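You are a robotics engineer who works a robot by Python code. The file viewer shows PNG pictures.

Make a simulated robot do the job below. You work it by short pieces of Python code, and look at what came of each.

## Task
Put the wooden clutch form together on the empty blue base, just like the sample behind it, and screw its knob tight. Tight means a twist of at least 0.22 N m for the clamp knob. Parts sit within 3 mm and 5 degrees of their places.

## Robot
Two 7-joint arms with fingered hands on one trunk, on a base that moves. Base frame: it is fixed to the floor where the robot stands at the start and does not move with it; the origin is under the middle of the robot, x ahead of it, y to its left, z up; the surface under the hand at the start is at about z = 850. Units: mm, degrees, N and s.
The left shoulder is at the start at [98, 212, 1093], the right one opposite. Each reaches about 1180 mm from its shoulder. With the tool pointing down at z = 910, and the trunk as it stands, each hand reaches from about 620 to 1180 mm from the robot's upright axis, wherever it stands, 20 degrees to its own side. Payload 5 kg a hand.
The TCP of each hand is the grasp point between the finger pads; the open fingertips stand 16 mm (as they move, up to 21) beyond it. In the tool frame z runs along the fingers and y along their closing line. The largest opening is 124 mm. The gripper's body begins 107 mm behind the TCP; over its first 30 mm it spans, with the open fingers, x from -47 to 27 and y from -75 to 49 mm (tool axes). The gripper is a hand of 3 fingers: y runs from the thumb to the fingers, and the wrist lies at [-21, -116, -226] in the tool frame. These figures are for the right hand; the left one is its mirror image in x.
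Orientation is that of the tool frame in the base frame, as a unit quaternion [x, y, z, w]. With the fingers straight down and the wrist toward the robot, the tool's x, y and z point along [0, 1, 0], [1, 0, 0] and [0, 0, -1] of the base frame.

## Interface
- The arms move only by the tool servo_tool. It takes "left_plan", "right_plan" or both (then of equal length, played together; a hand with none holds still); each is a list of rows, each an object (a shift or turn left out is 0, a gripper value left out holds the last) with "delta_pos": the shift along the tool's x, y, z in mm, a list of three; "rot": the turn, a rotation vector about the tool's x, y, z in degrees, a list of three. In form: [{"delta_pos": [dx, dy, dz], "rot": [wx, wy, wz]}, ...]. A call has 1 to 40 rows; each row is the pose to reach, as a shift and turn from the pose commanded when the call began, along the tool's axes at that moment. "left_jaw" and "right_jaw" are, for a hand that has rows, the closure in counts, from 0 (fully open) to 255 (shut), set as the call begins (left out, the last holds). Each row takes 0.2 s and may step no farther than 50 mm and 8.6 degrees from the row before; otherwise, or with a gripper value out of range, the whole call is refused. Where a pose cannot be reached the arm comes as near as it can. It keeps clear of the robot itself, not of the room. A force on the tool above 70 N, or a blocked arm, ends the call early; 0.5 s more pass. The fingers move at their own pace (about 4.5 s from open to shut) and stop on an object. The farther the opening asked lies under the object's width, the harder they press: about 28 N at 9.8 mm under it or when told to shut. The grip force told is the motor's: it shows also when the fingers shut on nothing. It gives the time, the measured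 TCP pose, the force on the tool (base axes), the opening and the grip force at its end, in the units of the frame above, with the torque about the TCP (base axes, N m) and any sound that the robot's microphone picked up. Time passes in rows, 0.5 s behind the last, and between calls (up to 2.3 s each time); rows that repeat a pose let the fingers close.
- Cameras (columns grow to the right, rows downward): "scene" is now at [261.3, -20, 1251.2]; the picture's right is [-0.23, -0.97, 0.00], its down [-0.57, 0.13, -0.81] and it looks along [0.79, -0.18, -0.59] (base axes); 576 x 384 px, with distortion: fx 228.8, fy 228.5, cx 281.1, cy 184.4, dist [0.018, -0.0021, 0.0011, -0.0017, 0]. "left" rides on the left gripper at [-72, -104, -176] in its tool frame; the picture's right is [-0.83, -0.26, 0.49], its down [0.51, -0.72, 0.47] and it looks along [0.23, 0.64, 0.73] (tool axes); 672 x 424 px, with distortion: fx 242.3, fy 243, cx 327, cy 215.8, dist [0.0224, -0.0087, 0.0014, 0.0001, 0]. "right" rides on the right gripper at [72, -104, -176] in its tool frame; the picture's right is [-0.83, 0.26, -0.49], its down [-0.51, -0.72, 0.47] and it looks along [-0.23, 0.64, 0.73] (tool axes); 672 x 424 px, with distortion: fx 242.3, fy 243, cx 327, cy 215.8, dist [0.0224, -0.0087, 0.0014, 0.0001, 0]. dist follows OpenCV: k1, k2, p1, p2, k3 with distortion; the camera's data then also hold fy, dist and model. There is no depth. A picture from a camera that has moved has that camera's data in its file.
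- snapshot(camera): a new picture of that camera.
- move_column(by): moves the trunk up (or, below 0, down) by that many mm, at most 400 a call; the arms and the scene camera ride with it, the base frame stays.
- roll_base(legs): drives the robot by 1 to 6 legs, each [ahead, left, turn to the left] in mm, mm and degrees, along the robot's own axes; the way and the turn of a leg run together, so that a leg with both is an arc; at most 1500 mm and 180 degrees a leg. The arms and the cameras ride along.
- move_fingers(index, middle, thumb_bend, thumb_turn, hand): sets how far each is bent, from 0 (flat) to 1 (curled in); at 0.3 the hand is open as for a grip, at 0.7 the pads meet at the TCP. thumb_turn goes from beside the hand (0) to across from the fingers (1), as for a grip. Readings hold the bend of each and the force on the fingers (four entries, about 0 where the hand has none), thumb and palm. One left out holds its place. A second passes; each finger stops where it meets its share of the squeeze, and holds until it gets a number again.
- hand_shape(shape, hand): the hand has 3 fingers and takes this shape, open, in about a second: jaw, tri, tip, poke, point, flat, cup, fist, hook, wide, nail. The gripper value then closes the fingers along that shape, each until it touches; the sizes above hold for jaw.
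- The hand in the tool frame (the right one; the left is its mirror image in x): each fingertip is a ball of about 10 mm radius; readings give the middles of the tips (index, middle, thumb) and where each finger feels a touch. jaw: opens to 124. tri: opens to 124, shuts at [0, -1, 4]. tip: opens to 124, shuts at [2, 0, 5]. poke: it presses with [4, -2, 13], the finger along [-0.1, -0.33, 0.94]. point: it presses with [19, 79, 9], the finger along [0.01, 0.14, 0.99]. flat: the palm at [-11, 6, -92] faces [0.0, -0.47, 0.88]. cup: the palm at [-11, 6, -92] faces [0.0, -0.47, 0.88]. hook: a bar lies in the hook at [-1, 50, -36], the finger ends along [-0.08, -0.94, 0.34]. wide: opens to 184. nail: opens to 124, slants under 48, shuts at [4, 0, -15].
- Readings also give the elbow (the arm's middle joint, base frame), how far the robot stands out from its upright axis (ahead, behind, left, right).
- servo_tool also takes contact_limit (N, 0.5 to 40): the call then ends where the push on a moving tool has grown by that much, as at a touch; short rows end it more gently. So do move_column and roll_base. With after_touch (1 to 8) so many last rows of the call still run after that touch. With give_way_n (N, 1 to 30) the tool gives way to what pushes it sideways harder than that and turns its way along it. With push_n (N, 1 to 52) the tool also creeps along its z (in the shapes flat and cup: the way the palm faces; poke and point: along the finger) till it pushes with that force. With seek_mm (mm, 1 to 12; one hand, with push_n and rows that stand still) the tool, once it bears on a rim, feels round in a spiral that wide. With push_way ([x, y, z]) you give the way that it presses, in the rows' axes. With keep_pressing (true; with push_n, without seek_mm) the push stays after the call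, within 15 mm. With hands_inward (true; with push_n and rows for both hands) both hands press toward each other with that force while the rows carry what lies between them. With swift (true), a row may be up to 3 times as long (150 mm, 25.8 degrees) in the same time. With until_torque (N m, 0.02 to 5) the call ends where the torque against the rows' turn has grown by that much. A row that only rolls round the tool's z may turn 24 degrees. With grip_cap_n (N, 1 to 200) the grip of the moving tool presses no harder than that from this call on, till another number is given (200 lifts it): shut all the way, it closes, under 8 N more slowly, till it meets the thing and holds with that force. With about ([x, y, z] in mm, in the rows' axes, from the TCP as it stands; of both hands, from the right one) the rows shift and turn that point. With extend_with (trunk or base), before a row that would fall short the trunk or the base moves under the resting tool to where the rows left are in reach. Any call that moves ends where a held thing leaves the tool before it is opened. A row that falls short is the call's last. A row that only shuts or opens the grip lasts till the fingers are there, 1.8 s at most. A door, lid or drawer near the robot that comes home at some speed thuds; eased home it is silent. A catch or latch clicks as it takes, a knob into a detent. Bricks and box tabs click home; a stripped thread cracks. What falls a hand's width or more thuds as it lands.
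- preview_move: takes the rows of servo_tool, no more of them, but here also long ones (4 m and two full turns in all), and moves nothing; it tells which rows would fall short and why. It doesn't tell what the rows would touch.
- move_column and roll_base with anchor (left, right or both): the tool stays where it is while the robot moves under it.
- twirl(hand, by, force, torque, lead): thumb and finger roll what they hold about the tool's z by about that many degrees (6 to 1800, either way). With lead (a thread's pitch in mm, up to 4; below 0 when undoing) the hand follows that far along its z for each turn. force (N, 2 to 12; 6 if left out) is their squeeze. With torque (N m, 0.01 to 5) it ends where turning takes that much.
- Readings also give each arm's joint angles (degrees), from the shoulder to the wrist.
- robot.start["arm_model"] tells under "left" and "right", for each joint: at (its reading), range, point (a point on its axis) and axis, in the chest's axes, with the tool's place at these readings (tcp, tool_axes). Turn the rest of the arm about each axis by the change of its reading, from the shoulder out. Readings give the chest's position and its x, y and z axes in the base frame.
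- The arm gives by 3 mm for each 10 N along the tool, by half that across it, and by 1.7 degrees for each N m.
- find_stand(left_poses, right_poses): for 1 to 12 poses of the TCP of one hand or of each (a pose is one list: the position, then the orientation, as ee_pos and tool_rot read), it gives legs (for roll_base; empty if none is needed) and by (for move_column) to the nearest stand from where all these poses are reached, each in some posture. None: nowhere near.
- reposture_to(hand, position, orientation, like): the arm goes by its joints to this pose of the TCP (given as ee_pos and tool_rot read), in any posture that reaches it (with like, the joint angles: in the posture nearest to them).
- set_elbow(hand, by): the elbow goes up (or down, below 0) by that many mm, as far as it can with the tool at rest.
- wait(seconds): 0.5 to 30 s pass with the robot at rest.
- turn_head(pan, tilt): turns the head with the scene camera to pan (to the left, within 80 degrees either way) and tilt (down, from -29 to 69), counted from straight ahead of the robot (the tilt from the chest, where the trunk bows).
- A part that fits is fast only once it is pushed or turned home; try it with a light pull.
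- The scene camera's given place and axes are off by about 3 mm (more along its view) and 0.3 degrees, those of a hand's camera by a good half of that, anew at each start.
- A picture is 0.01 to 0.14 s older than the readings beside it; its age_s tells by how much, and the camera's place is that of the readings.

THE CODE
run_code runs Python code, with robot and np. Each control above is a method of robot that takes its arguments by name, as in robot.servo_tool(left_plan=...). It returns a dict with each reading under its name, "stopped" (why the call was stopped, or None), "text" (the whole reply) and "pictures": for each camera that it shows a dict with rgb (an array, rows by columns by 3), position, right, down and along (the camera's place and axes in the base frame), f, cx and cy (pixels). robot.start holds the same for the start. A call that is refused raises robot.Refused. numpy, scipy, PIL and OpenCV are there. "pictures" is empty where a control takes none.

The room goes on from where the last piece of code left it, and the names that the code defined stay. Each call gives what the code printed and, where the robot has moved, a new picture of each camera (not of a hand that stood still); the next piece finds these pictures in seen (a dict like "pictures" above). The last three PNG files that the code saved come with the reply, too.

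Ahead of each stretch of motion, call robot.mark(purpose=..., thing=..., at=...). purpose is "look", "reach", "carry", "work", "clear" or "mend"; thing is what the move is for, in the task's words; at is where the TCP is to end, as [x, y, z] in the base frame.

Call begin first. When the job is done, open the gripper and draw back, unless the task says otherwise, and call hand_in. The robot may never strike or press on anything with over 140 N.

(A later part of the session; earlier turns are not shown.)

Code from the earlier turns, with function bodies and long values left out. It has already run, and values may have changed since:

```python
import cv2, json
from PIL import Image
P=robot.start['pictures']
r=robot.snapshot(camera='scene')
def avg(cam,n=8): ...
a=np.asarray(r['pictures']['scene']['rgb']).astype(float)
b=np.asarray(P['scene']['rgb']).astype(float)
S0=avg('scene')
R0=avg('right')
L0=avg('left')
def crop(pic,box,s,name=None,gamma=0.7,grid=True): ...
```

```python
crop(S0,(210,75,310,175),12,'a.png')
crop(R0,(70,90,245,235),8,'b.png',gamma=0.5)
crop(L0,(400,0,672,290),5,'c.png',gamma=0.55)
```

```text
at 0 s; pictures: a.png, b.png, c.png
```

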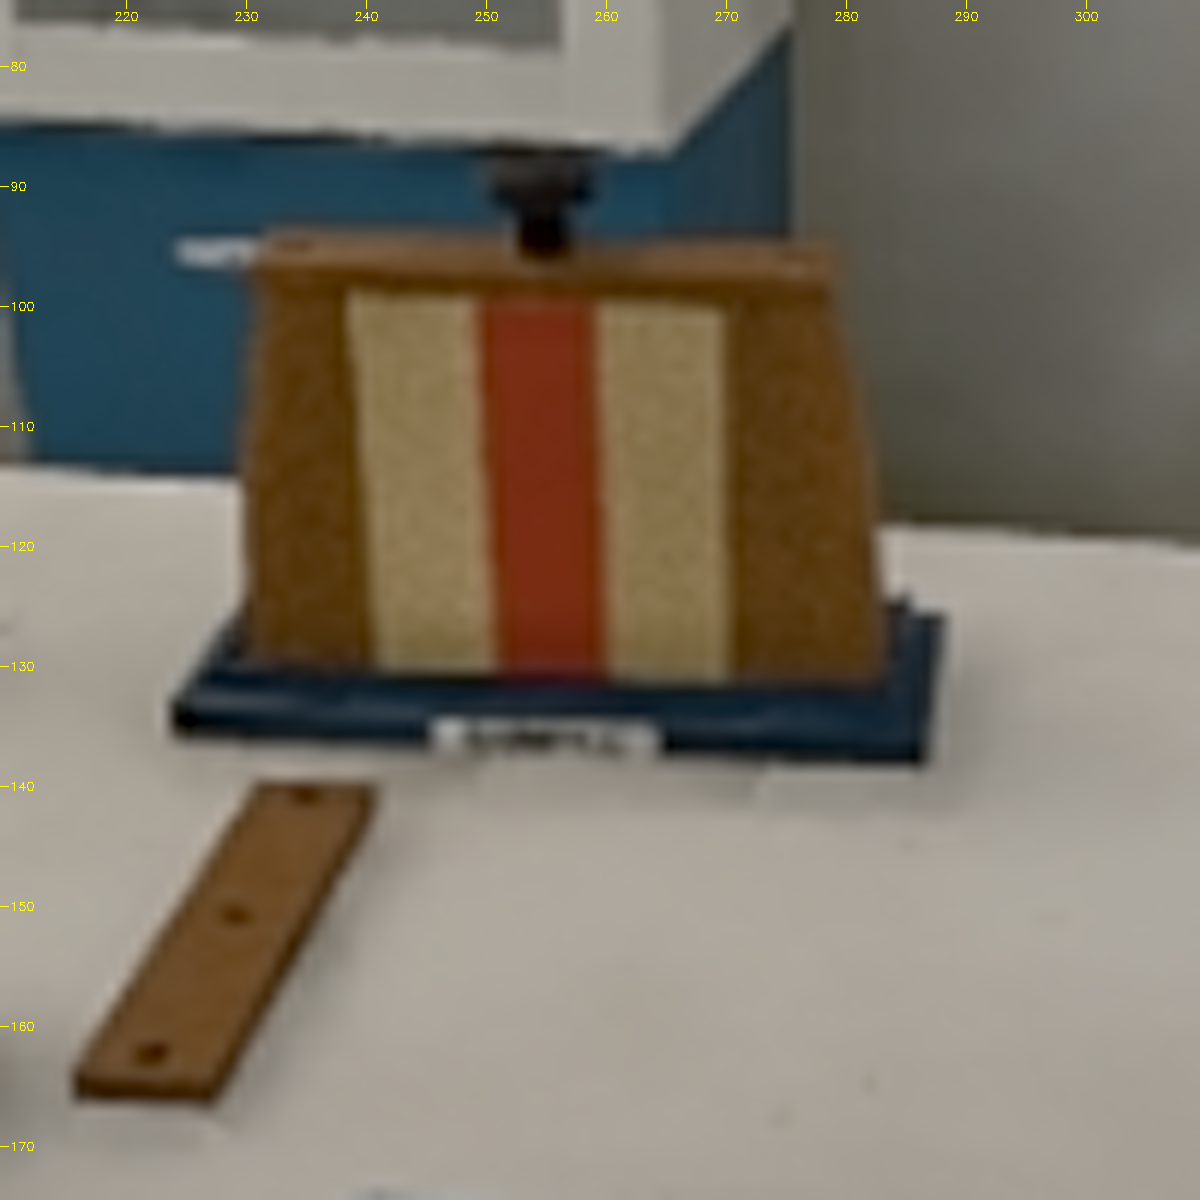

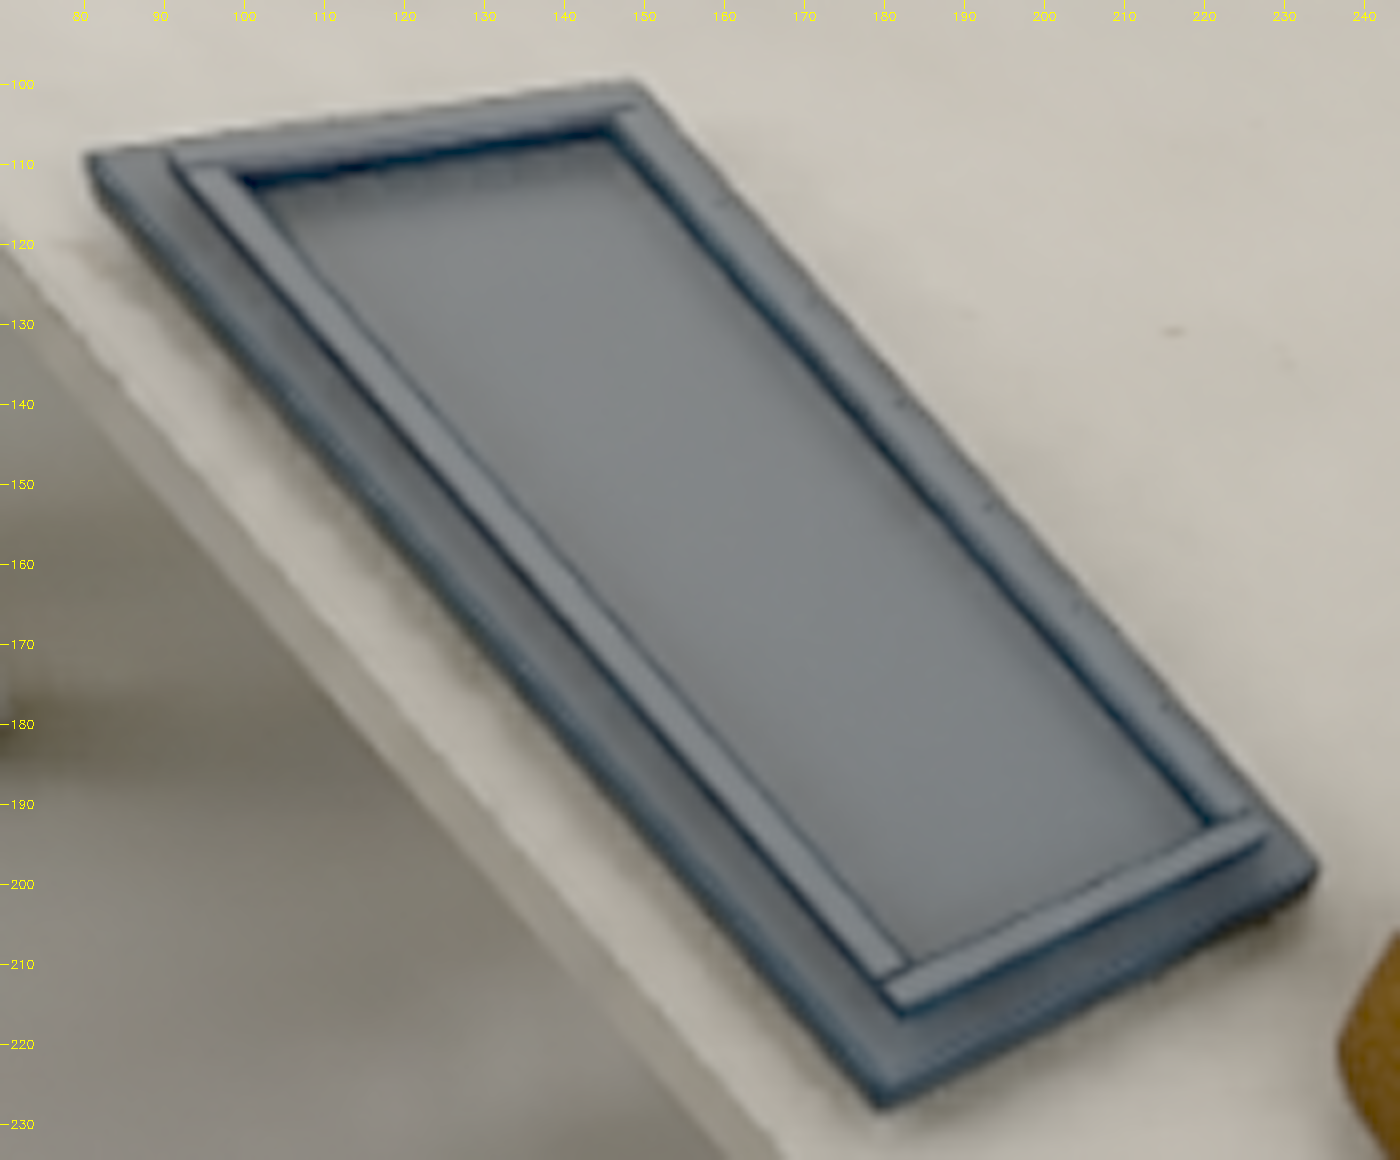

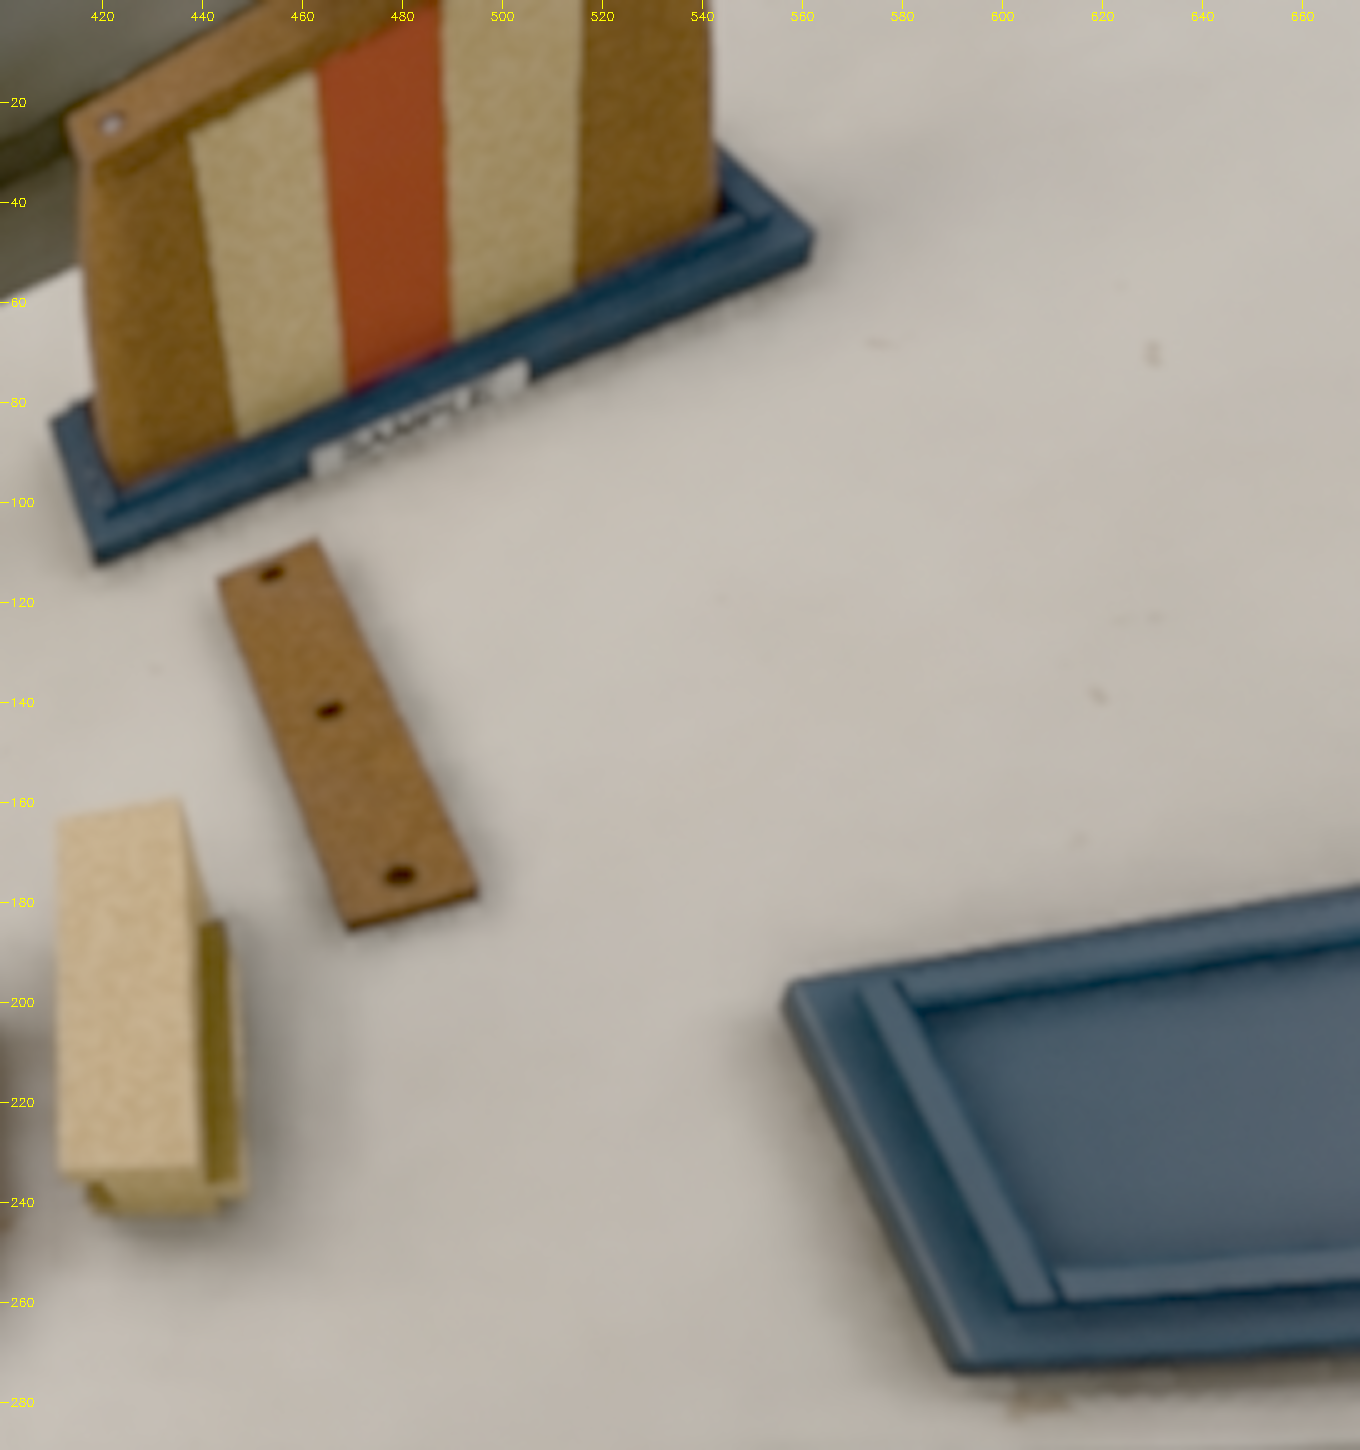

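```python
from scipy.spatial.transform import Rotation as Rot, Slerp
from scipy.optimize import least_squares
np.set_printoptions(precision=2,suppress=True,linewidth=160)
def Kof(p): return np.array([[p['f'],0,p['cx']],[0,p['fy'],p['cy']],[0,0,1.]])
def Rof(p):
    M=np.array([p['right'],p['down'],p['along']],float); U,_,V=np.linalg.svd(M); return U@V
def ray(p,u,v):
    n=cv2.undistortPointsIter(np.array([[[u,v]]],float),Kof(p),np.array(p['dist'],float),None,None,(3,50,1e-9))[0,0] if hasattr(cv2,'undistortPointsIter') else cv2.undistortPoints(np.array([[[u,v]]],float),Kof(p),np.array(p['dist'],float))[0,0]
    d=Rof(p).T@np.array([n[0],n[1],1]); return np.array(p['position'],float),d/np.linalg.norm(d)
def proj(p,X):
    X=np.atleast_2d(np.array(X,float)); c=(X-p['position'])@Rof(p).T
    x=c[:,0]/c[:,2];y=c[:,1]/c[:,2];r2=x*x+y*y;k1,k2,p1,p2,k3=p['dist']
    f=1+k1*r2+k2*r2**2+k3*r2**3
    xd=x*f+2*p1*x*y+p2*(r2+2*x*x); yd=y*f+p1*(r2+2*y*y)+2*p2*x*y
    return np.c_[p['f']*xd+p['cx'],p['fy']*yd+p['cy']]
def onz(p,u,v,z):
    o,d=ray(p,u,v); return o+d*(z-o[2])/d[2]
def tri(*obs):
    A=np.zeros((3,3));b=np.zeros(3)
    for p,u,v in obs:
        o,d=ray(p,u,v);M=np.eye(3)-np.outer(d,d);A+=M;b+=M@o
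    X=np.linalg.solve(A,b)
    return X,[ (proj(p,X)[0]-[u,v]).round(1) for p,u,v in obs]
def C(p,x0,y0,s): return lambda X,Y:(p,X/s+x0-.5,Y/s+y0-.5)
sA=C(S0,95,120,10); sB=C(S0,320,140,12); rC=C(R0,225,180,10); rS=C(R0,210,0,10); rB=C(R0,0,0,10); lC=C(L0,290,150,8); sS=C(S0,210,75,12); rBa=C(R0,70,90,8); lB=C(L0,400,0,5)
r4=C(R0,0,0,4)
pts={
'bar near hole':[sS(152,1052),lB(400,876),r4(636,283)],
'bar mid':[sS(235,914),lB(329,711),r4(771,268)],
'bar far':[sS(306,794),lB(271,573),r4(883,255)],
'bar far L':[sS(256,780),lB(217,579),rS(90,582)],
'bar far R':[sS(380,785),lB(318,538),rS(194,690)],
'cheekL top nearL':[sA(738,462),lC(974,674),rB(553,96)],
'cheekL top nearR':[sA(862,490),lC(1196,666),rB(652,252)],
'cheekL top farR':[sA(1085,238),lC(1168,74),rB(1447,226)],
'cheekL top farL':[sA(975,225),lC(970,110),rB(1355,92)],
'cheekL bot farR':[sA(1130,412),rB(1493,552)],
'cheekL bot nearR':[sA(905,618),rB(755,508),lC(1228,742)],
'red top nearL':[sA(385,412),lC(521,777)],
'red top nearR':[sA(510,432),lC(703,765)],
'red bot nearL':[sA(458,628),lC(640,914)],
'red bot nearR':[sA(578,640),lC(808,908),rB(283,180)],
'red top farR':[sA(793,300),lC(748,315)],
'red top farL':[sA(688,286),lC(594,343)],
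'sample base nearL bot':[sS(173,740),lB(97,566),rS(105,488)],
'sample base nearR bot':[sS(927,767),lB(810,262),rS(768,1142)],
'sample pinL':[sS(292,243),lB(112,124),rS(508,28)],
'sample pinR':[sS(797,257),rS(977,498)],
'sample j1 top':[sS(347,289),lB(190,135),rS(495,128)],
'sample j2 top':[sS(478,294),lB(316,68),rS(620,243)],
'sample j3 top':[sS(597,298),rS(730,360)],
'sample j4 top':[sS(727,303),rS(845,472)],
'sample j1 bot':[sS(377,673),lB(238,438),rS(348,590)],
'sample j2 bot':[sS(497,677),lB(346,392),rS(453,695)],
'sample j3 bot':[sS(606,680),lB(453,343),rS(553,795)],
'sample j4 bot':[sS(728,684),lB(577,290),rS(660,898)],
'sample knob top':[sS(541,168),rS(778,142)],
'knob top':[sB(475,203),rC(968,215)],
'endR bot top corner':[sB(494,430),rC(375,452)],
'endR bot low corner':[sB(443,703),rC(246,638)],
'endR top corner':[sB(503,243),rC(833,272)],
'cheekR top nearL':[sB(818,416),rC(842,673)],
'cheekR top nearR':[sB(978,485),rC(868,880)],
'base rim nearL inner':[rBa(238,172),lB(1042,1270)],
'base rim farL inner':[rBa(610,118),lB(915,1003)],
'base plate farL':[rBa(636,80),lB(790,984)],
}
T={}
for k,o in pts.items():
    X,e=tri(*o);T[k]=X;print(k,X,e)
```

```text
bar near hole [946.71  23.62 859.03] [array([-0.9,  1.4]), array([ 2.1, -0.6]), array([ 1.4, -1.7])]
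bar mid [1024.99   -2.45  858.61] [array([-0.9,  1.3]), array([ 1.9, -0.6]), array([ 1.4, -1.6])]
bar far [1103.68  -28.84  858.83] [array([-0.9,  1.3]), array([ 1.8, -0.6]), array([ 1.3, -1.5])]
bar far L [1119.28  -14.15  858.49] [array([-0.8,  1.2]), array([ 1.5, -0.8]), array([ 1.1, -1.4])]
bar far R [1107.54  -51.83  857.85] [array([-1.2,  1.3]), array([ 2.1, -1. ]), array([ 1.5, -1.2])]
cheekL top nearL [889.46 170.57 898.57] [array([-0.8,  1.9]), array([ 1.9, -1.1]), array([ 0.7, -3. ])]
cheekL top nearR [870.05 135.88 896.86] [array([-1.1,  1.6]), array([ 2.2, -1. ]), array([ 1.3, -2.2])]
cheekL top farR [977.89  74.43 918.46] [array([-1. ,  1.4]), array([ 1.9, -0.9]), array([ 1.3, -1.9])]
cheekL top farL [998.51 109.09 917.73] [array([-0.7,  1.3]), array([ 1.4, -0.6]), array([ 1. , -1.9])]
cheekL bot farR [972.08  66.52 857.4 ] [array([0.6, 1. ]), array([-0.2, -2. ])]
cheekL bot nearR [875.01 134.81 848.94] [array([-0.7,  1.4]), array([ 0.8, -1.9]), array([ 1.5, -0.7])]
red top nearL [904.82 258.3  923.49] [array([-0.9,  0.3]), array([ 0.9, -1.1])]
red top nearR [889.03 224.06 921.11] [array([-1.1,  0.4]), array([ 1.1, -1.5])]
red bot nearL [901.75 262.25 851.78] [array([-0.7,  0.2]), array([ 0.7, -0.8])]
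red bot nearR [883.85 226.78 849.51] [array([-0.7,  1.5]), array([ 1.6, -0.3]), array([ 1. , -2.5])]
red top farR [999.63 170.67 899.29] [array([-1. ,  0.6]), array([ 1. , -1.7])]
red top farL [1015.94  204.83  900.45] [array([-1. ,  0.5]), array([ 0.9, -1.6])]
sample base nearL bot [1175.29   11.72  851.21] [array([-0.7,  1.1]), array([1.4, 0.1]), array([ 1.3, -1.7])]
sample base nearR bot [1098.02 -235.14  850.56] [array([-1.1,  1. ]), array([ 2.4, -0.9]), array([ 1.4, -0.7])]
sample pinL [1211.13  -48.63 1000.76] [array([-1. ,  1.8]), array([ 1.8, -1.6]), array([ 1.5, -2.2])]
sample pinR [1135.96 -206.65 1009.96] [array([0.4, 1. ]), array([ 0.3, -1.8])]
sample j1 top [1182.47  -62.66  992.75] [array([-1.1,  1.9]), array([ 2.3, -1.2]), array([ 1.9, -2.6])]
sample j2 top [1170.4  -102.67  992.67] [array([-1.3,  1.8]), array([ 2.4, -2.1]), array([ 1.7, -1.7])]
sample j3 top [1132.32 -142.56 1001.7 ] [array([0.5, 1.2]), array([ 0.3, -2.3])]
sample j4 top [1116.14 -180.07 1003.39] [array([0.4, 0.9]), array([ 0.3, -1.7])]
sample j1 bot [1174.13  -58.81  869.5 ] [array([-1.,  1.]), array([ 1.7, -0.5]), array([ 1.4, -1.2])]
sample j2 bot [1160.24  -98.27  869.86] [array([-1.1,  1.1]), array([ 1.8, -0.9]), array([ 1.3, -1. ])]
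sample j3 bot [1148.61 -135.08  869.99] [array([-0.9,  1.1]), array([ 1.7, -0.8]), array([ 1.2, -1.1])]
sample j4 bot [1135.19 -174.82  870.38] [array([-0.9,  1.1]), array([ 1.9, -1.3]), array([ 1.1, -0.7])]
sample knob top [1157.88 -130.38 1035.77] [array([0.3, 0.9]), array([ 0.3, -1.7])]
knob top [ 837.64 -413.93  889.59] [array([0., 0.]), array([-0. , -0.1])]
endR bot top corner [ 685.62 -326.91  928.3 ] [array([0., 0.]), array([-0. , -0.1])]
endR bot low corner [ 680.55 -326.41  858.53] [array([-0.2, -0.2]), array([0. , 0.4])]
endR top corner [ 783.93 -387.25  911.04] [array([-0., -0.]), array([0. , 0.1])]
cheekR top nearL [ 704.07 -420.69  907.33] [array([-0.6, -0.4]), array([0.1, 1. ])]
cheekR top nearR [ 670.59 -438.25  907.42] [array([-0.3, -0.2]), array([0.1, 0.5])]
base rim nearL inner [765.18  -1.99 865.51] [array([ 0.5, -0.2]), array([0.2, 0.7])]
base rim farL inner [831.53 -31.72 867.5 ] [array([ 0.6, -0.3]), array([0.2, 0.9])]
base plate farL [854.08 -21.04 858.94] [array([ 0.5, -0.3]), array([0.2, 0.8])]
at 0 s; pictures: none, as the robot has not moved
```

```python
import os; print(os.cpu_count())
def adj(p,d):
    q=dict(p); R=Rof(p); q['position']=np.array(p['position'])+R.T@d[:3]
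    R2=Rot.from_rotvec(np.radians(d[3:6])).as_matrix().T@R
    q['right'],q['down'],q['along']=R2; return q
names=[k for k in pts if k not in('sample knob top','knob top')]
camid={id(S0):0,id(R0):1,id(L0):2}
def res(x):
    cs=[adj(S0,x[:6]),adj(R0,x[6:12]),adj(L0,x[12:18])]
    r=list(x[:6]/[2,2,4,.25,.25,.25])+list(x[6:12]/[1.5,1.5,2,.17,.17,.17])+list(x[12:18]/[1.5,1.5,2,.17,.17,.17])
    for i,k in enumerate(names):
        X=x[19+3*i:22+3*i]
        for p,u,v in pts[k]: r+=list((proj(cs[camid[id(p)]],X)[0]-[u,v])/0.35)
        if k in('cheekL bot farR','cheekL bot nearR','red bot nearL','red bot nearR','sample base nearL bot','sample base nearR bot','endR bot low corner'): r.append((X[2]-x[18])/0.5)
    return np.array(r)
x0=np.r_[np.zeros(18),850,np.concatenate([T[k] for k in names])]
sol=least_squares(res,x0,loss='soft_l1'); x=sol.x
print(x[:18].reshape(3,6),x[18],np.sqrt(np.mean(sol.fun**2)))
for i,k in enumerate(names): T[k]=x[19+3*i:22+3*i]; print(k,T[k])
cal0=x[:18].reshape(3,6).copy()
```

```text
2
[[-2.1   2.15  3.6  -0.26 -0.27 -0.15]
 [ 0.55 -0.16 -2.2   0.04  0.05  0.22]
 [ 0.55 -0.55  0.1  -0.21 -0.03 -0.03]] 846.9679881443659 0.5227473370789424
bar near hole [947.91  26.36 856.52]
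bar mid [1026.96    0.31  855.59]
bar far [1106.55  -26.14  855.26]
bar far L [1122.03  -11.48  854.94]
bar far R [1110.52  -48.69  854.19]
cheekL top nearL [890.57 173.7  895.2 ]
cheekL top nearR [870.59 138.9  894.73]
cheekL top farR [979.3   77.29 916.04]
cheekL top farL [999.94 111.68 915.5 ]
cheekL bot farR [984.88  74.96 846.91]
cheekL bot nearR [875.33 137.28 846.95]
red top nearL [906.78 262.19 916.65]
red top nearR [890.2  227.42 914.87]
red bot nearL [901.79 265.36 846.9 ]
red bot nearR [884.51 229.87 847.  ]
red top farR [1000.7   174.01  893.55]
red top farL [1017.95  208.58  894.  ]
sample base nearL bot [1179.1    14.48  847.03]
sample base nearR bot [1101.21 -233.17  847.01]
sample pinL [1215.99  -46.05  996.58]
sample pinR [1164.91 -204.14  997.94]
sample j1 top [1187.68  -60.26  988.74]
sample j2 top [1174.67  -99.88  988.66]
sample j3 top [1158.93 -137.88  989.88]
sample j4 top [1142.73 -176.51  991.93]
sample j1 bot [1177.57  -56.19  866.09]
sample j2 bot [1163.59  -95.65  866.25]
sample j3 bot [1151.78 -132.92  866.43]
sample j4 bot [1138.01 -172.48  866.64]
endR bot top corner [ 693.64 -327.03  917.15]
endR bot low corner [ 687.76 -326.06  846.97]
endR top corner [ 798.17 -390.53  896.43]
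cheekR top nearL [ 714.64 -424.26  893.95]
cheekR top nearR [ 679.38 -442.31  894.32]
base rim nearL inner [765.18  -1.27 867.97]
base rim farL inner [831.53 -30.97 869.57]
base plate farL [853.97 -20.34 861.  ]
at 0 s; pictures: none, as the robot has not moved
```

```python
from scipy.ndimage import map_coordinates
def H4(R,t):
    M=np.eye(4);M[:3,:3]=R;M[:3,3]=t;return M
def ap(M,X): return np.asarray(X,float)@M[:3,:3].T+M[:3,3]
def Rz(a): return Rot.from_euler('z',a,degrees=True).as_matrix()
def Rx(a): return Rot.from_euler('x',a,degrees=True).as_matrix()
def Ry(a): return Rot.from_euler('y',a,degrees=True).as_matrix()
D=dict(H=130.,Db=70.,Dt=48.,Wc=40.5,Wk=38.5,We=54.,Wet=30.,ta=6.,tb=9.,tt=8.,tz=25.,kz=35.,zt=847.5)
def lying(x,y,yaw,sgn,d=None):
    # origin = bottom centre; h axis heads to yaw; sgn=+1: part X points to the right of h (seen along h)
    d=d or D
    t=np.arctan((d['Db']-d['Dt'])/2/d['H']); c,s=np.cos(np.radians(yaw)),np.sin(np.radians(yaw))
    Z=np.array([c*np.cos(t),s*np.cos(t),-np.sin(t)]); X=sgn*np.array([s,-c,0]); Y=np.cross(Z,X)
    return H4(np.c_[X,Y,Z],[x,y,d['zt']+d['Db']/2*np.cos(t)])
def rect(p,M,o,a,b,ra,rb,s=10,gamma=0.7,step=10):
    A=np.arange(ra[0],ra[1],1/s);B=np.arange(rb[0],rb[1],1/s)
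    AA,BB=np.meshgrid(A,B); X=np.array(o,float)+AA.reshape(-1,1)*np.array(a,float)+BB.reshape(-1,1)*np.array(b,float)
    uv=proj(p,ap(M,X)).astype(np.float32)
    im=cv2.remap(np.asarray(p['rgb']).astype(np.float32),uv[:,0].reshape(AA.shape),uv[:,1].reshape(AA.shape),cv2.INTER_CUBIC)
    im=(255*(np.clip(im,0,255)/255)**gamma).astype(np.uint8).copy()
    for x in range(int(np.ceil(ra[0]/step))*step,int(ra[1]),step):
        X=int(round((x-ra[0])*s)); cv2.putText(im,str(x),(X-8,14),0,0.4,(255,255,0),1)
        for y in range(int(np.ceil(rb[0]/step))*step,int(rb[1]),step):
            Y=int(round((y-rb[0])*s)); cv2.circle(im,(X,Y),1,(0,255,255),-1)
    for y in range(int(np.ceil(rb[0]/step))*step,int(rb[1]),step):
        cv2.putText(im,str(y),(0,int((y-rb[0])*s)+4),0,0.4,(255,255,0),1)
    return im
def save(name,*ims,vert=False):
    if vert:
        w=max(i.shape[1] for i in ims); a=np.vstack([np.pad(i,((0,4),(0,w-i.shape[1]),(0,0))) for i in ims])
    else:
        h=max(i.shape[0] for i in ims); a=np.hstack([np.pad(i,((0,h-i.shape[0]),(0,4),(0,0))) for i in ims])
    Image.fromarray(a).save(name)
S0c,R0c,L0c=adj(S0,cal0[0]),adj(R0,cal0[1]),adj(L0,cal0[2])
hv=(T['cheekL top nearL']+T['cheekL top nearR']-T['cheekL top farL']-T['cheekL top farR'])/2
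yaw=np.degrees(np.arctan2(hv[1],hv[0])); print(hv,np.linalg.norm(hv),yaw)
o=(T['cheekL top farL']+T['cheekL bot farR'])/2
McL=lying(o[0],o[1],yaw,-1); print(McL)
save('a.png',rect(R0c,McL,[28,0,0],[0,0,1],[0,-1,0],(-10,140),(-45,45),8),rect(L0c,McL,[0,9,0],[0,0,1],[1,0,0],(-10,140),(-35,40),8),vert=True)
a=T['cheekR top nearL'];b=T['cheekR top nearR']; w=(b-a)/np.linalg.norm(b-a); yaw=np.degrees(np.arctan2(w[1],w[0]))-90
print(yaw)
o=(a+b)/2-131*np.array([np.cos(np.radians(yaw)),np.sin(np.radians(yaw)),0])
McR=lying(o[0],o[1],yaw,-1)
save('b.png',*[rect(p,M,[0,0,129],[1,0,0],[0,-1,0],(-30,40),(-35,35),6) for p,M in((S0c,McL),(L0c,McL),(S0c,McR),(R0c,McR))])
```

```text
[-109.04   61.82  -20.81] 127.0622955579635 150.45094188460797
[[ -0.49  -0.07  -0.87 992.41]
 [ -0.87   0.04   0.49  93.32]
 [ -0.     1.    -0.08 882.38]
 [  0.     0.     0.     1.  ]]
-242.89611623294388
at 0 s; pictures: a.png, b.png
```

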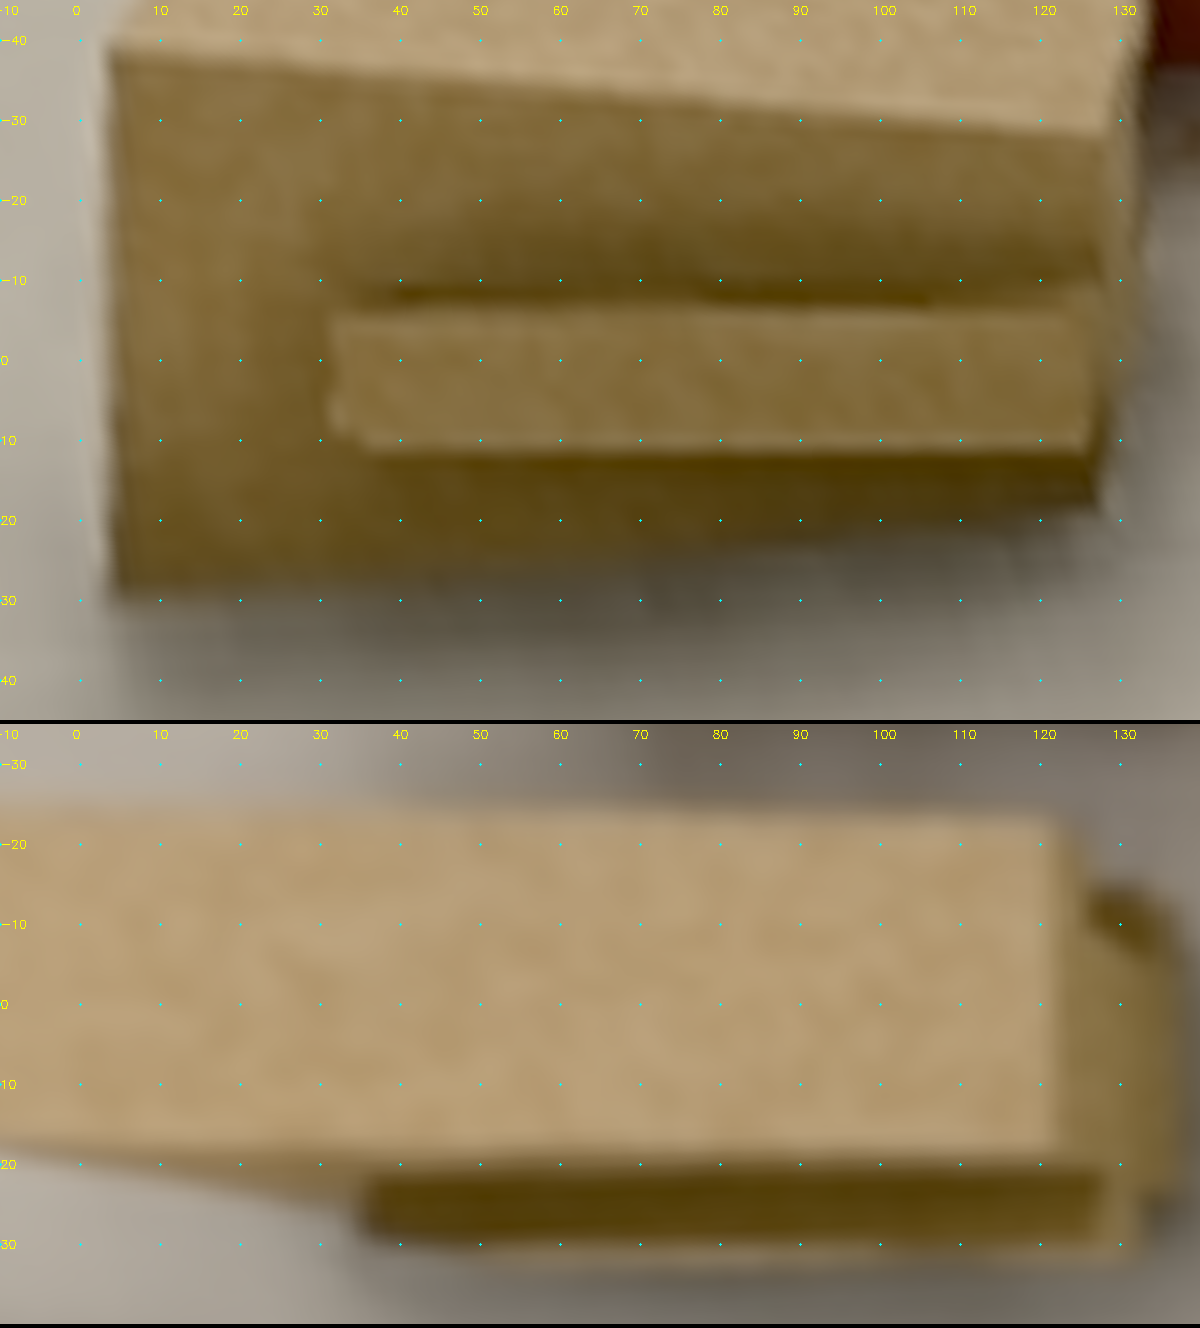

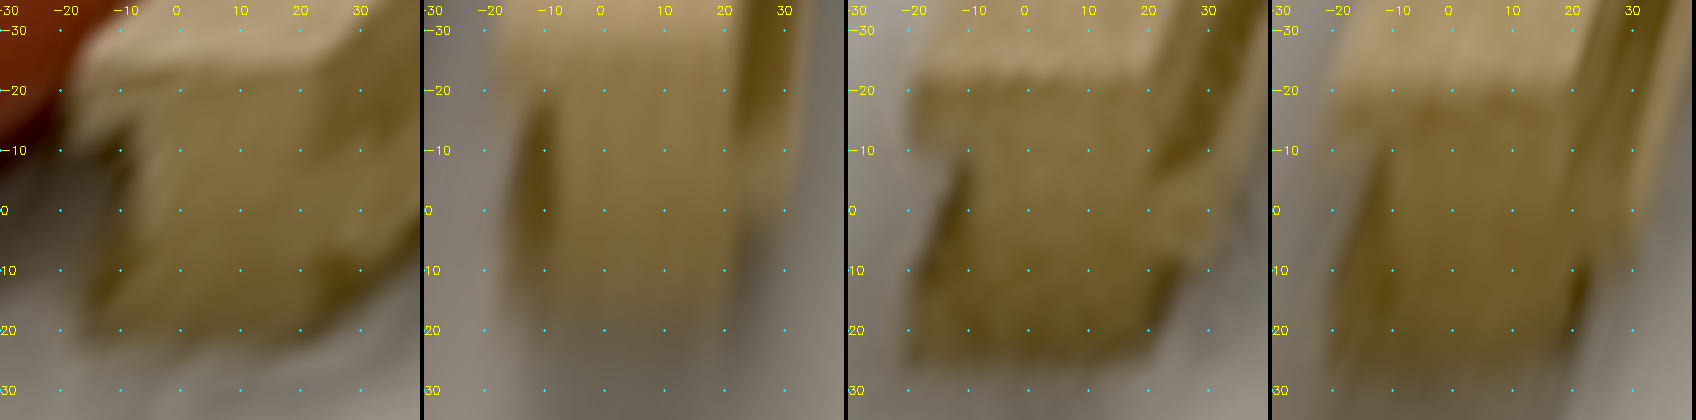

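```python
src=r'''
from scipy.spatial import ConvexHull
from scipy.ndimage import gaussian_filter1d
def dep(q,z): return q['Db']+(q['Dt']-q['Db'])*z/q['H']
def boxv(x0,x1,y0,y1,z0,z1): return np.array([[x,y,z] for x in(x0,x1) for y in(y0,y1) for z in(z0,z1)],float)
def body(q,W): return np.array([[x,s*dep(q,z)/2,z] for x in(-W/2,W/2) for s in(-1,1) for z in(0,q['H'])],float)
def tongue(q,W,sg,z0): return np.array([[sg*x,s*h,z] for x,h in((W/2,q['ta']),(W/2+q['tt'],q['tb'])) for s in(-1,1) for z in(z0,q['H'])],float)
def cyl(x,y,r,z0,z1,n=20): return np.array([[x+r*np.cos(a),y+r*np.sin(a),z] for a in np.arange(n)*2*np.pi/n for z in(z0,z1)])
def endw(q,z): return q['We']-(q['We']-q['Wet'])*(z/q['H'])**q['ep']
def endv(q):
    V=[]
    for z in np.linspace(0,q['H'],9):
        w=endw(q,z);d=dep(q,z)/2;r=q['er']+(q['ert']-q['er'])*z/q['H']
        for s in(-1,1):
            V.append([0,s*d,z])
            for a in np.radians(np.linspace(0,90,6)): V.append([w-r+r*np.sin(a),s*(d-r+r*np.cos(a)),z])
    return np.array(V)
def circ(x,y,r,z,n=12):
    c=[[x+r*np.cos(a),y+r*np.sin(a),z] for a in np.arange(n+1)*2*np.pi/n]
    return [(c[i],c[i+1]) for i in range(n)]
def model(kind,q):
    # convex pieces, extra segments, exclusion fn
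    H=q['H']
    if kind=='cheek':
        W=q['Wc']
        return [body(q,W),tongue(q,W,1,q['tz'])],[([-W/2,s*q['ga'],35],[-W/2,s*q['ga'],H-15]) for s in(-1,1)],lambda X:((abs(X[:,1])<11)&(X[:,2]>H-1)&(abs(abs(X[:,0])-W/2)<.2))|((X[:,0]>W/2-.1)&(abs(X[:,1])<11)&(abs(X[:,2]-q['tz'])<8))
    if kind=='key':
        W=q['Wk']
        return [body(q,W),tongue(q,W,1,q['tz']),tongue(q,W,-1,q['tz']),cyl(0,0,q['sr'],H,H+q['sh'])],[],lambda X:((abs(X[:,1])<11)&(X[:,2]>H-1)&(abs(abs(X[:,0])-W/2)<.2))|((abs(X[:,0])>W/2-.1)&(abs(X[:,1])<11)&(abs(X[:,2]-q['tz'])<8))|((X[:,2]>H-.1)&(np.hypot(X[:,0],X[:,1])<6))
    if kind=='end':
        return [endv(q),cyl(q['px'],0,q['pr'],H,H+q['ph'])],[([0,s*q['ga'],35],[0,s*q['ga'],H-15]) for s in(-1,1)],lambda X:((abs(X[:,1])<11)&(X[:,2]>H-1)&(X[:,0]<q['px']+5))
    if kind=='bar':
        return [boxv(-q['bL']/2,q['bL']/2,-q['bW']/2,q['bW']/2,0,q['bT'])],sum([circ(x,0,r,q['bT']) for x,r in((-q['bh'],q['hr']),(0,q['hr0']),(q['bh'],q['hr']))],[]),None
    if kind=='base':
        a,b,w,t,h=q['iL']/2,q['iW']/2,q['rw'],q['pT'],q['pT']+q['rh']
        return [boxv(-q['pL']/2,q['pL']/2,-q['pW']/2,q['pW']/2,0,t),boxv(-a,a,b,b+w,t,h),boxv(-a,a,-b-w,-b,t,h),boxv(a,a+w,-b-w,b+w,t,h),boxv(-a-w,-a,-b-w,b+w,t,h)],[],lambda X:((abs(abs(X[:,0])-a)<.1)&(abs(X[:,1])>b-1))|((X[:,2]<h-.1)&(abs(X[:,0])<a+w+1)&(abs(X[:,1])<b+w+1))
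    if kind=='knob':
        return [cyl(0,0,q['kr0'],0,q['kh0']),cyl(0,0,q['kr'],q['kh0'],q['kh'])],[],None
def toolM(r,h): return H4(Rot.from_quat(r[h+'_tool_rot']).as_matrix(),r[h+'_ee_pos'])
def d6(v): return H4(Rot.from_rotvec(np.radians(v[3:6])).as_matrix(),v[:3])
def pose(o,q,view=None):
    n=o['n'];m=o['m']
    if m=='lying': return lying(q[n+'.x'],q[n+'.y'],q[n+'.a'],o['s'],q)
    if m=='flat': return H4(Rz(q[n+'.a']),[q[n+'.x'],q[n+'.y'],q['zt']])
    if m=='on': # stands on a parent
        return pose(OB[o['p']],q,view)@H4(Rz(o['a0']+q.get(n+'.a',0)),np.array(o['f'](q))+[q.get(n+'.x',0),q.get(n+'.y',0),0])
    if m=='free': return o['M']@d6([q[n+'.%d'%i] for i in range(6)])
    if m=='held':
        return vtool(view,o['h'],q)@d6([q[n+'.%d'%i] for i in range(6)])@o['M']
def vtool(v,h,q):
    return v['T'][h]@d6([q.get('%s.%s%d'%(v['st'],h[0],i),0) for i in range(6)])
def vcam(v,q):
    p=v['pic'];c=v['cam']
    p=adj(p,np.array([q['%s.%d'%(c,i)] for i in range(6)]))
    if c=='scene':
        return adj(p,np.array([q.get('%s.s%d'%(v['st'],i),0) for i in range(6)]))
    E=vtool(v,c,q)@np.linalg.inv(v['T'][c])
    p['position']=ap(E,p['position'])
    for k in('right','down','along'): p[k]=E[:3,:3]@p[k]
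    return p
def hidden(X,o,planes):
    hid=np.zeros(len(X),bool); d=o-X; L=np.linalg.norm(d,axis=1); d=d/L[:,None]
    for E in planes:
        num=-(X@E[:,:3].T+E[:,3]+0.08); den=d@E[:,:3].T
        with np.errstate(all='ignore'): t=num/den
        t0=np.max(np.where(den<0,t,-1e9),1); t1=np.min(np.where(den>0,t,1e9),1)
        hid|=(np.minimum(t1,L)>np.maximum(t0,0)+1e-3)
    return hid
def allv(kind,q):
    P_,S_,ex=model(kind,q)
    return np.vstack(P_+[np.array(S_,float).reshape(-1,3)])
def samples(v,q,sp=2.5):
    cam=vcam(v,q);o=cam['position'];planes=[];cand=[]
    for n in v['obs']:
        ob=OB[n];M=pose(ob,q,v);P_,S_,ex=model(ob['k'],q);off=0;ed=[]
        for V in P_:
            Vw=ap(M,V);h=ConvexHull(Vw);planes.append(h.equations);fr=h.equations[:,:3]@o+h.equations[:,3]>0
            for i,(s,nb) in enumerate(zip(h.simplices,h.neighbors)):
                for k,j in enumerate(nb):
                    if j>i and((fr[i]!=fr[j])or(fr[i] and h.equations[i,:3]@h.equations[j,:3]<0.8)):
                        a,b=[s[m] for m in range(3) if m!=k];ed.append((a+off,b+off))
            off+=len(V)
        for k in range(len(S_)): ed.append((off+2*k,off+2*k+1))
        cand.append((n,M,allv(ob['k'],q),ed,ex))
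    out=[]
    for n,M,V,ed,ex in cand:
        Vw=ap(M,V)
        if np.min((Vw-o)@cam['along'])<30: continue
        cc=(Vw-o)@Rof(cam).T
        if np.max(np.hypot(cc[:,0],cc[:,1])/cc[:,2])>2.2: continue
        uv=proj(cam,Vw);I=[];J=[];Tt=[]
        for a,b in ed:
            L=np.linalg.norm(uv[a]-uv[b])
            if L<0.6: continue
            m=max(1,int(L/sp))
            for t in (np.arange(m)+.5)/m: I.append(a);J.append(b);Tt.append(t)
        if not I: continue
        I,J,Tt=np.array(I),np.array(J),np.array(Tt)[:,None]
        Xl=V[I]*(1-Tt)+V[J]*Tt;X=ap(M,Xl);ok=~hidden(X,o,planes)
        if ex: ok&=~ex(Xl)
        u=proj(cam,X);hh,ww=cam['rgb'].shape[:2]
        ok&=(u[:,0]>4)&(u[:,0]<ww-5)&(u[:,1]>4)&(u[:,1]<hh-5)
        if v.get('mask') is not None:
            ok&=~v['mask'][np.clip(u[:,1].round().astype(int),0,hh-1),np.clip(u[:,0].round().astype(int),0,ww-1)]
        tg=uv[J]-uv[I];tg/=np.linalg.norm(tg,axis=1)[:,None]
        if ok.any(): out.append(dict(n=n,I=I[ok],J=J[ok],t=Tt[ok],u=u[ok],nr=np.c_[-tg[ok,1],tg[ok,0]]))
    return out
def measure(v,q,w,thr=3.5,sep=2.2):
    ss=samples(v,q);img=np.asarray(v['pic']['rgb'],float)
    if not ss: return []
    AU=np.vstack([s['u'] for s in ss]);AN=np.vstack([s['nr'] for s in ss]);out=[]
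    k=np.arange(-w-1.5,w+1.51,.25)
    for s in ss:
        if s['n'] in v.get('skip',()): continue
        u,nr=s['u'],s['nr'];tg=np.c_[nr[:,1],-nr[:,0]]
        dd=AU[None]-u[:,None];dn=abs((dd*nr[:,None]).sum(2));dt=abs((dd*tg[:,None]).sum(2))
        close=((dn>0.7)&(dn<sep)&(dt<1.8)).any(1)
        pr=0
        for a in(-1,0,1):
            Pp=u[:,None]+k[None,:,None]*nr[:,None]+a*tg[:,None]
            pr=pr+cv2.remap(img.astype(np.float32),Pp[...,0].astype(np.float32),Pp[...,1].astype(np.float32),cv2.INTER_CUBIC)/3
        g=np.linalg.norm(gaussian_filter1d(pr,2.0,axis=1,order=1),axis=2)*4
        pk=np.zeros_like(g,bool);pk[:,1:-1]=(g[:,1:-1]>g[:,:-2])&(g[:,1:-1]>=g[:,2:]);pk&=(abs(k)<=w)[None]
        sc=g*pk*np.exp(-.5*(k/w)**2);i=np.clip(sc.argmax(1),1,len(k)-2);r=np.arange(len(u))
        a,b,c=g[r,i-1],g[r,i],g[r,i+1]
        off=k[i]+.25*.5*(a-c)/np.minimum(a-2*b+c,-1e-6)
        ok=(sc.max(1)>0)&(b>thr)&~close
        if ok.any(): out.append(dict(n=s['n'],I=s['I'][ok],J=s['J'][ok],t=s['t'][ok],nr=nr[ok],m=(u+off[:,None]*nr)[ok],w=np.clip(b[ok]/15,.3,1)))
    return out
def fit(views,free,ws=(3,2,1.5,1.2),verbose=True,extra=None,sig=0.5):
    # free: name -> prior sigma or (mean, sigma)
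    keys=list(free)
    for k in keys: Q.setdefault(k,0.)
    mu=np.array([free[k][0] if isinstance(free[k],tuple) else Q[k] for k in keys],float);sg=np.array([free[k][1] if isinstance(free[k],tuple) else free[k] for k in keys],float)
    for w in ws:
        ms=[(v,measure(v,Q,w)) for v in views]
        def f(x,det=False):
            q=dict(Q);q.update(zip(keys,x));r=[];cache={};dd={}
            for v,m in ms:
                cam=vcam(v,q)
                for s in m:
                    ob=OB[s['n']]
                    if ob['k'] not in cache: cache[ob['k']]=allv(ob['k'],q)
                    V=cache[ob['k']];X=ap(pose(ob,q,v),V[s['I']]*(1-s['t'])+V[s['J']]*s['t'])
                    e=((proj(cam,X)-s['m'])*s['nr']).sum(1)
                    if det: dd[v['st']+v['cam'][0]+':'+s['n']]=(len(e),round(float(np.median(abs(e))),2))
                    e=e/0.3; e=np.sign(e)*np.sqrt(np.log1p(e*e))*0.3
                    r.append(e*s['w']/sig)
            if det: return dd
            if extra: r.append(np.array(extra(q)).ravel())
            return np.concatenate(r+[(x-mu)/sg])
        so=least_squares(f,[Q[k] for k in keys],x_scale=sg,max_nfev=6,method='trf',diff_step=None)
        Q.update(zip(keys,map(float,so.x)))
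    sd=np.sqrt(np.diag(np.linalg.inv(so.jac.T@so.jac)))
    if verbose:
        print(f(so.x,True)); print('; '.join('%s %.2f~%.2f'%(k,Q[k],s) for k,s in zip(keys,sd)))
def show(v,box,s,name=None,gamma=0.7):
    a=crop(v['pic'],box,s,None,gamma)
    for sm in samples(v,Q,sp=1.2):
        for u in sm['u']: cv2.circle(a,(int((u[0]-box[0]+.5)*s),int((u[1]-box[1]+.5)*s)),1,(0,255,255),-1)
    if name: Image.fromarray(a).save(name)
    return a
def mkview(st,cam,pic,r,obs,mask=None):
    return dict(st=st,cam=cam,pic=pic,T={h:toolM(r,h) for h in('left','right')},obs=list(obs),mask=mask,r=r)
def polymask(polys,shape=(424,672)):
    m=np.zeros(shape,np.uint8)
    for p in polys: cv2.fillPoly(m,[np.array(p,np.int32)],1)
    return m>0
def camfree(c):
    s=[2,2,4,.25,.25,.25] if c=='scene' else [1.3,1.3,2,.17,.17,.17]
    return {'%s.%d'%(c,i):(0,s[i]) for i in range(6)}
def xya(*ns,s=10): return {n+'.'+k:s for n in ns for k in 'xya'}
'''
open('fitlib.py','w').write(src); exec(src)
Q=dict(H=125.,Db=69.,Dt=47.,Wc=40.5,Wk=38.5,We=54.,Wet=30.,ep=2.,er=14.,ert=14.,ta=6.,tb=9.,tt=10.,tz=28.,ga=7.,zt=847.5,px=21.,pr=3.,ph=8.,sr=3.,sh=20.,bL=186.,bW=39.,bT=8.,bh=83.,hr=4.,hr0=4.,iL=230.,iW=72.,rw=6.,rh=6.,pT=14.,pL=262.,pW=104.,kr0=8.,kh0=18.,kr=15.,kh=30.)
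for c,d in zip(('scene','right','left'),cal0):
    for i in range(6): Q['%s.%d'%(c,i)]=d[i]
OB={}
def addob(n,k,m,x=None,y=None,a=None,**kw):
    OB[n]=dict(n=n,k=k,m=m,**kw)
    if x is not None: Q[n+'.x'],Q[n+'.y'],Q[n+'.a']=float(x),float(y),float(a)
ang=lambda v: np.degrees(np.arctan2(v[1],v[0]))
sA=C(S0c,95,120,10); sB=C(S0c,320,140,12); rC=C(R0c,225,180,10); lC=C(L0c,290,150,8); rBa=C(R0c,70,90,8)
addob('cL','cheek','lying',992.4,93.3,150.4,s=-1)
f=(onz(*sB(1092,157),916)+onz(*sB(1258,218),916))/2; n=(T['cheekR top nearL']+T['cheekR top nearR'])/2; print(f,n,np.linalg.norm(f-n))
a=ang(n-f); addob('cR','cheek','lying',f[0]+2.6,f[1]-1.4,a,s=-1)
n=(T['red top nearL']+T['red bot nearR'])/2; f=(T['red top farL']+T['red top farR'])/2; addob('key','key','lying',n[0],n[1],ang(f-n),s=1)
n=(T['endR bot top corner']+T['endR bot low corner'])/2; addob('eR','end','lying',n[0],n[1],ang(T['endR top corner']-n),s=-1)
n=onz(*sA(295,152),916); f=onz(*sA(92,388),894); print(n,f,np.linalg.norm(n-f),tri(sA(183,460),lC(203,790))); addob('eL','end','lying',n[0]+2.5,n[1]-1.3,ang(f-n),s=-1)
addob('bar','bar','flat',*T['bar mid'][:2],ang(T['bar far']-T['bar near hole']))
c=[onz(*rBa(*p),868) for p in((238,172),(610,118),(1215,820),(910,967))]; print(c)
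m=np.mean(c,0); addob('base','base','flat',m[0],m[1],ang(c[3]+c[2]-c[0]-c[1]))
k=tri(sB(475,203),rC(968,215)); print(k); addob('knob','knob','flat',k[0][0],k[0][1],0)
a=ang(T['sample base nearR bot']-T['sample base nearL bot']); m=(T['sample base nearR bot']+T['sample base nearL bot'])/2+Rz(a)@[0,52,0]
addob('sb','base','flat',m[0],m[1],a)
addob('sk','key','on',p='sb',a0=0,f=lambda q:[0,0,q['pT']])
for nm,sg in(('1',1),('2',-1)):
    addob('sc'+nm,'cheek','on',p='sb',a0=90-90*sg,f=lambda q,sg=sg:[sg*(q['Wk']/2+q['Wc']/2+q['gap']),0,q['pT']])
    addob('se'+nm,'end','on',p='sb',a0=90-90*sg,f=lambda q,sg=sg:[sg*(q['Wk']/2+q['Wc']+2*q['gap']),0,q['pT']])
addob('sbar','bar','on',p='sb',a0=0,f=lambda q:[0,0,q['pT']+q['H']])
addob('skn','knob','on',p='sb',a0=0,f=lambda q:[0,0,q['pT']+q['H']+q['bT']])
Q['gap']=0.2
SAMPLE=['sb','sk','sc1','sc2','se1','se2','sbar','skn']
ALL=['cL','cR','key','eR','eL','bar','base','knob']+SAMPLE
mR=polymask([[(326,205),(350,172),(385,140),(430,142),(672,205),(672,424),(280,424),(280,350),(325,290),(341,250),(365,225),(335,222)]])
mL=polymask([[(330,205),(303,172),(270,142),(230,142),(0,205),(0,424),(375,424),(372,350),(325,285),(312,248),(296,228),(322,220)]])
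V0=[mkview('v0','scene',S0,robot.start,ALL),mkview('v0','right',R0,robot.start,ALL,mR),mkview('v0','left',L0,robot.start,ALL,mL)]
show(V0[0],(90,75,440,225),5,'a.png');show(V0[1],(0,0,370,290),4,'b.png');show(V0[2],(280,0,672,290),4,'c.png');
```

```text
[ 756.36 -543.44  916.  ] [ 697.01 -433.28  894.13] 127.01860655448964
[1106.12  341.74  916.  ] [985.74 371.31 894.  ] 125.8948019178332 (array([977.33, 352.59, 870.86]), [array([ 0.2, -0. ]), array([-0.2,  0.2])])
[array([765.31,  -1.26, 868.  ]), array([832.92, -29.87, 868.  ]), array([ 743.41, -234.37,  868.  ]), array([ 674.78, -206.4 ,  868.  ])]
(array([ 855.37, -418.9 ,  872.89]), [array([0.1, 0.1]), array([-0. , -0.1])])
at 0 s; pictures: a.png, b.png, c.png
```

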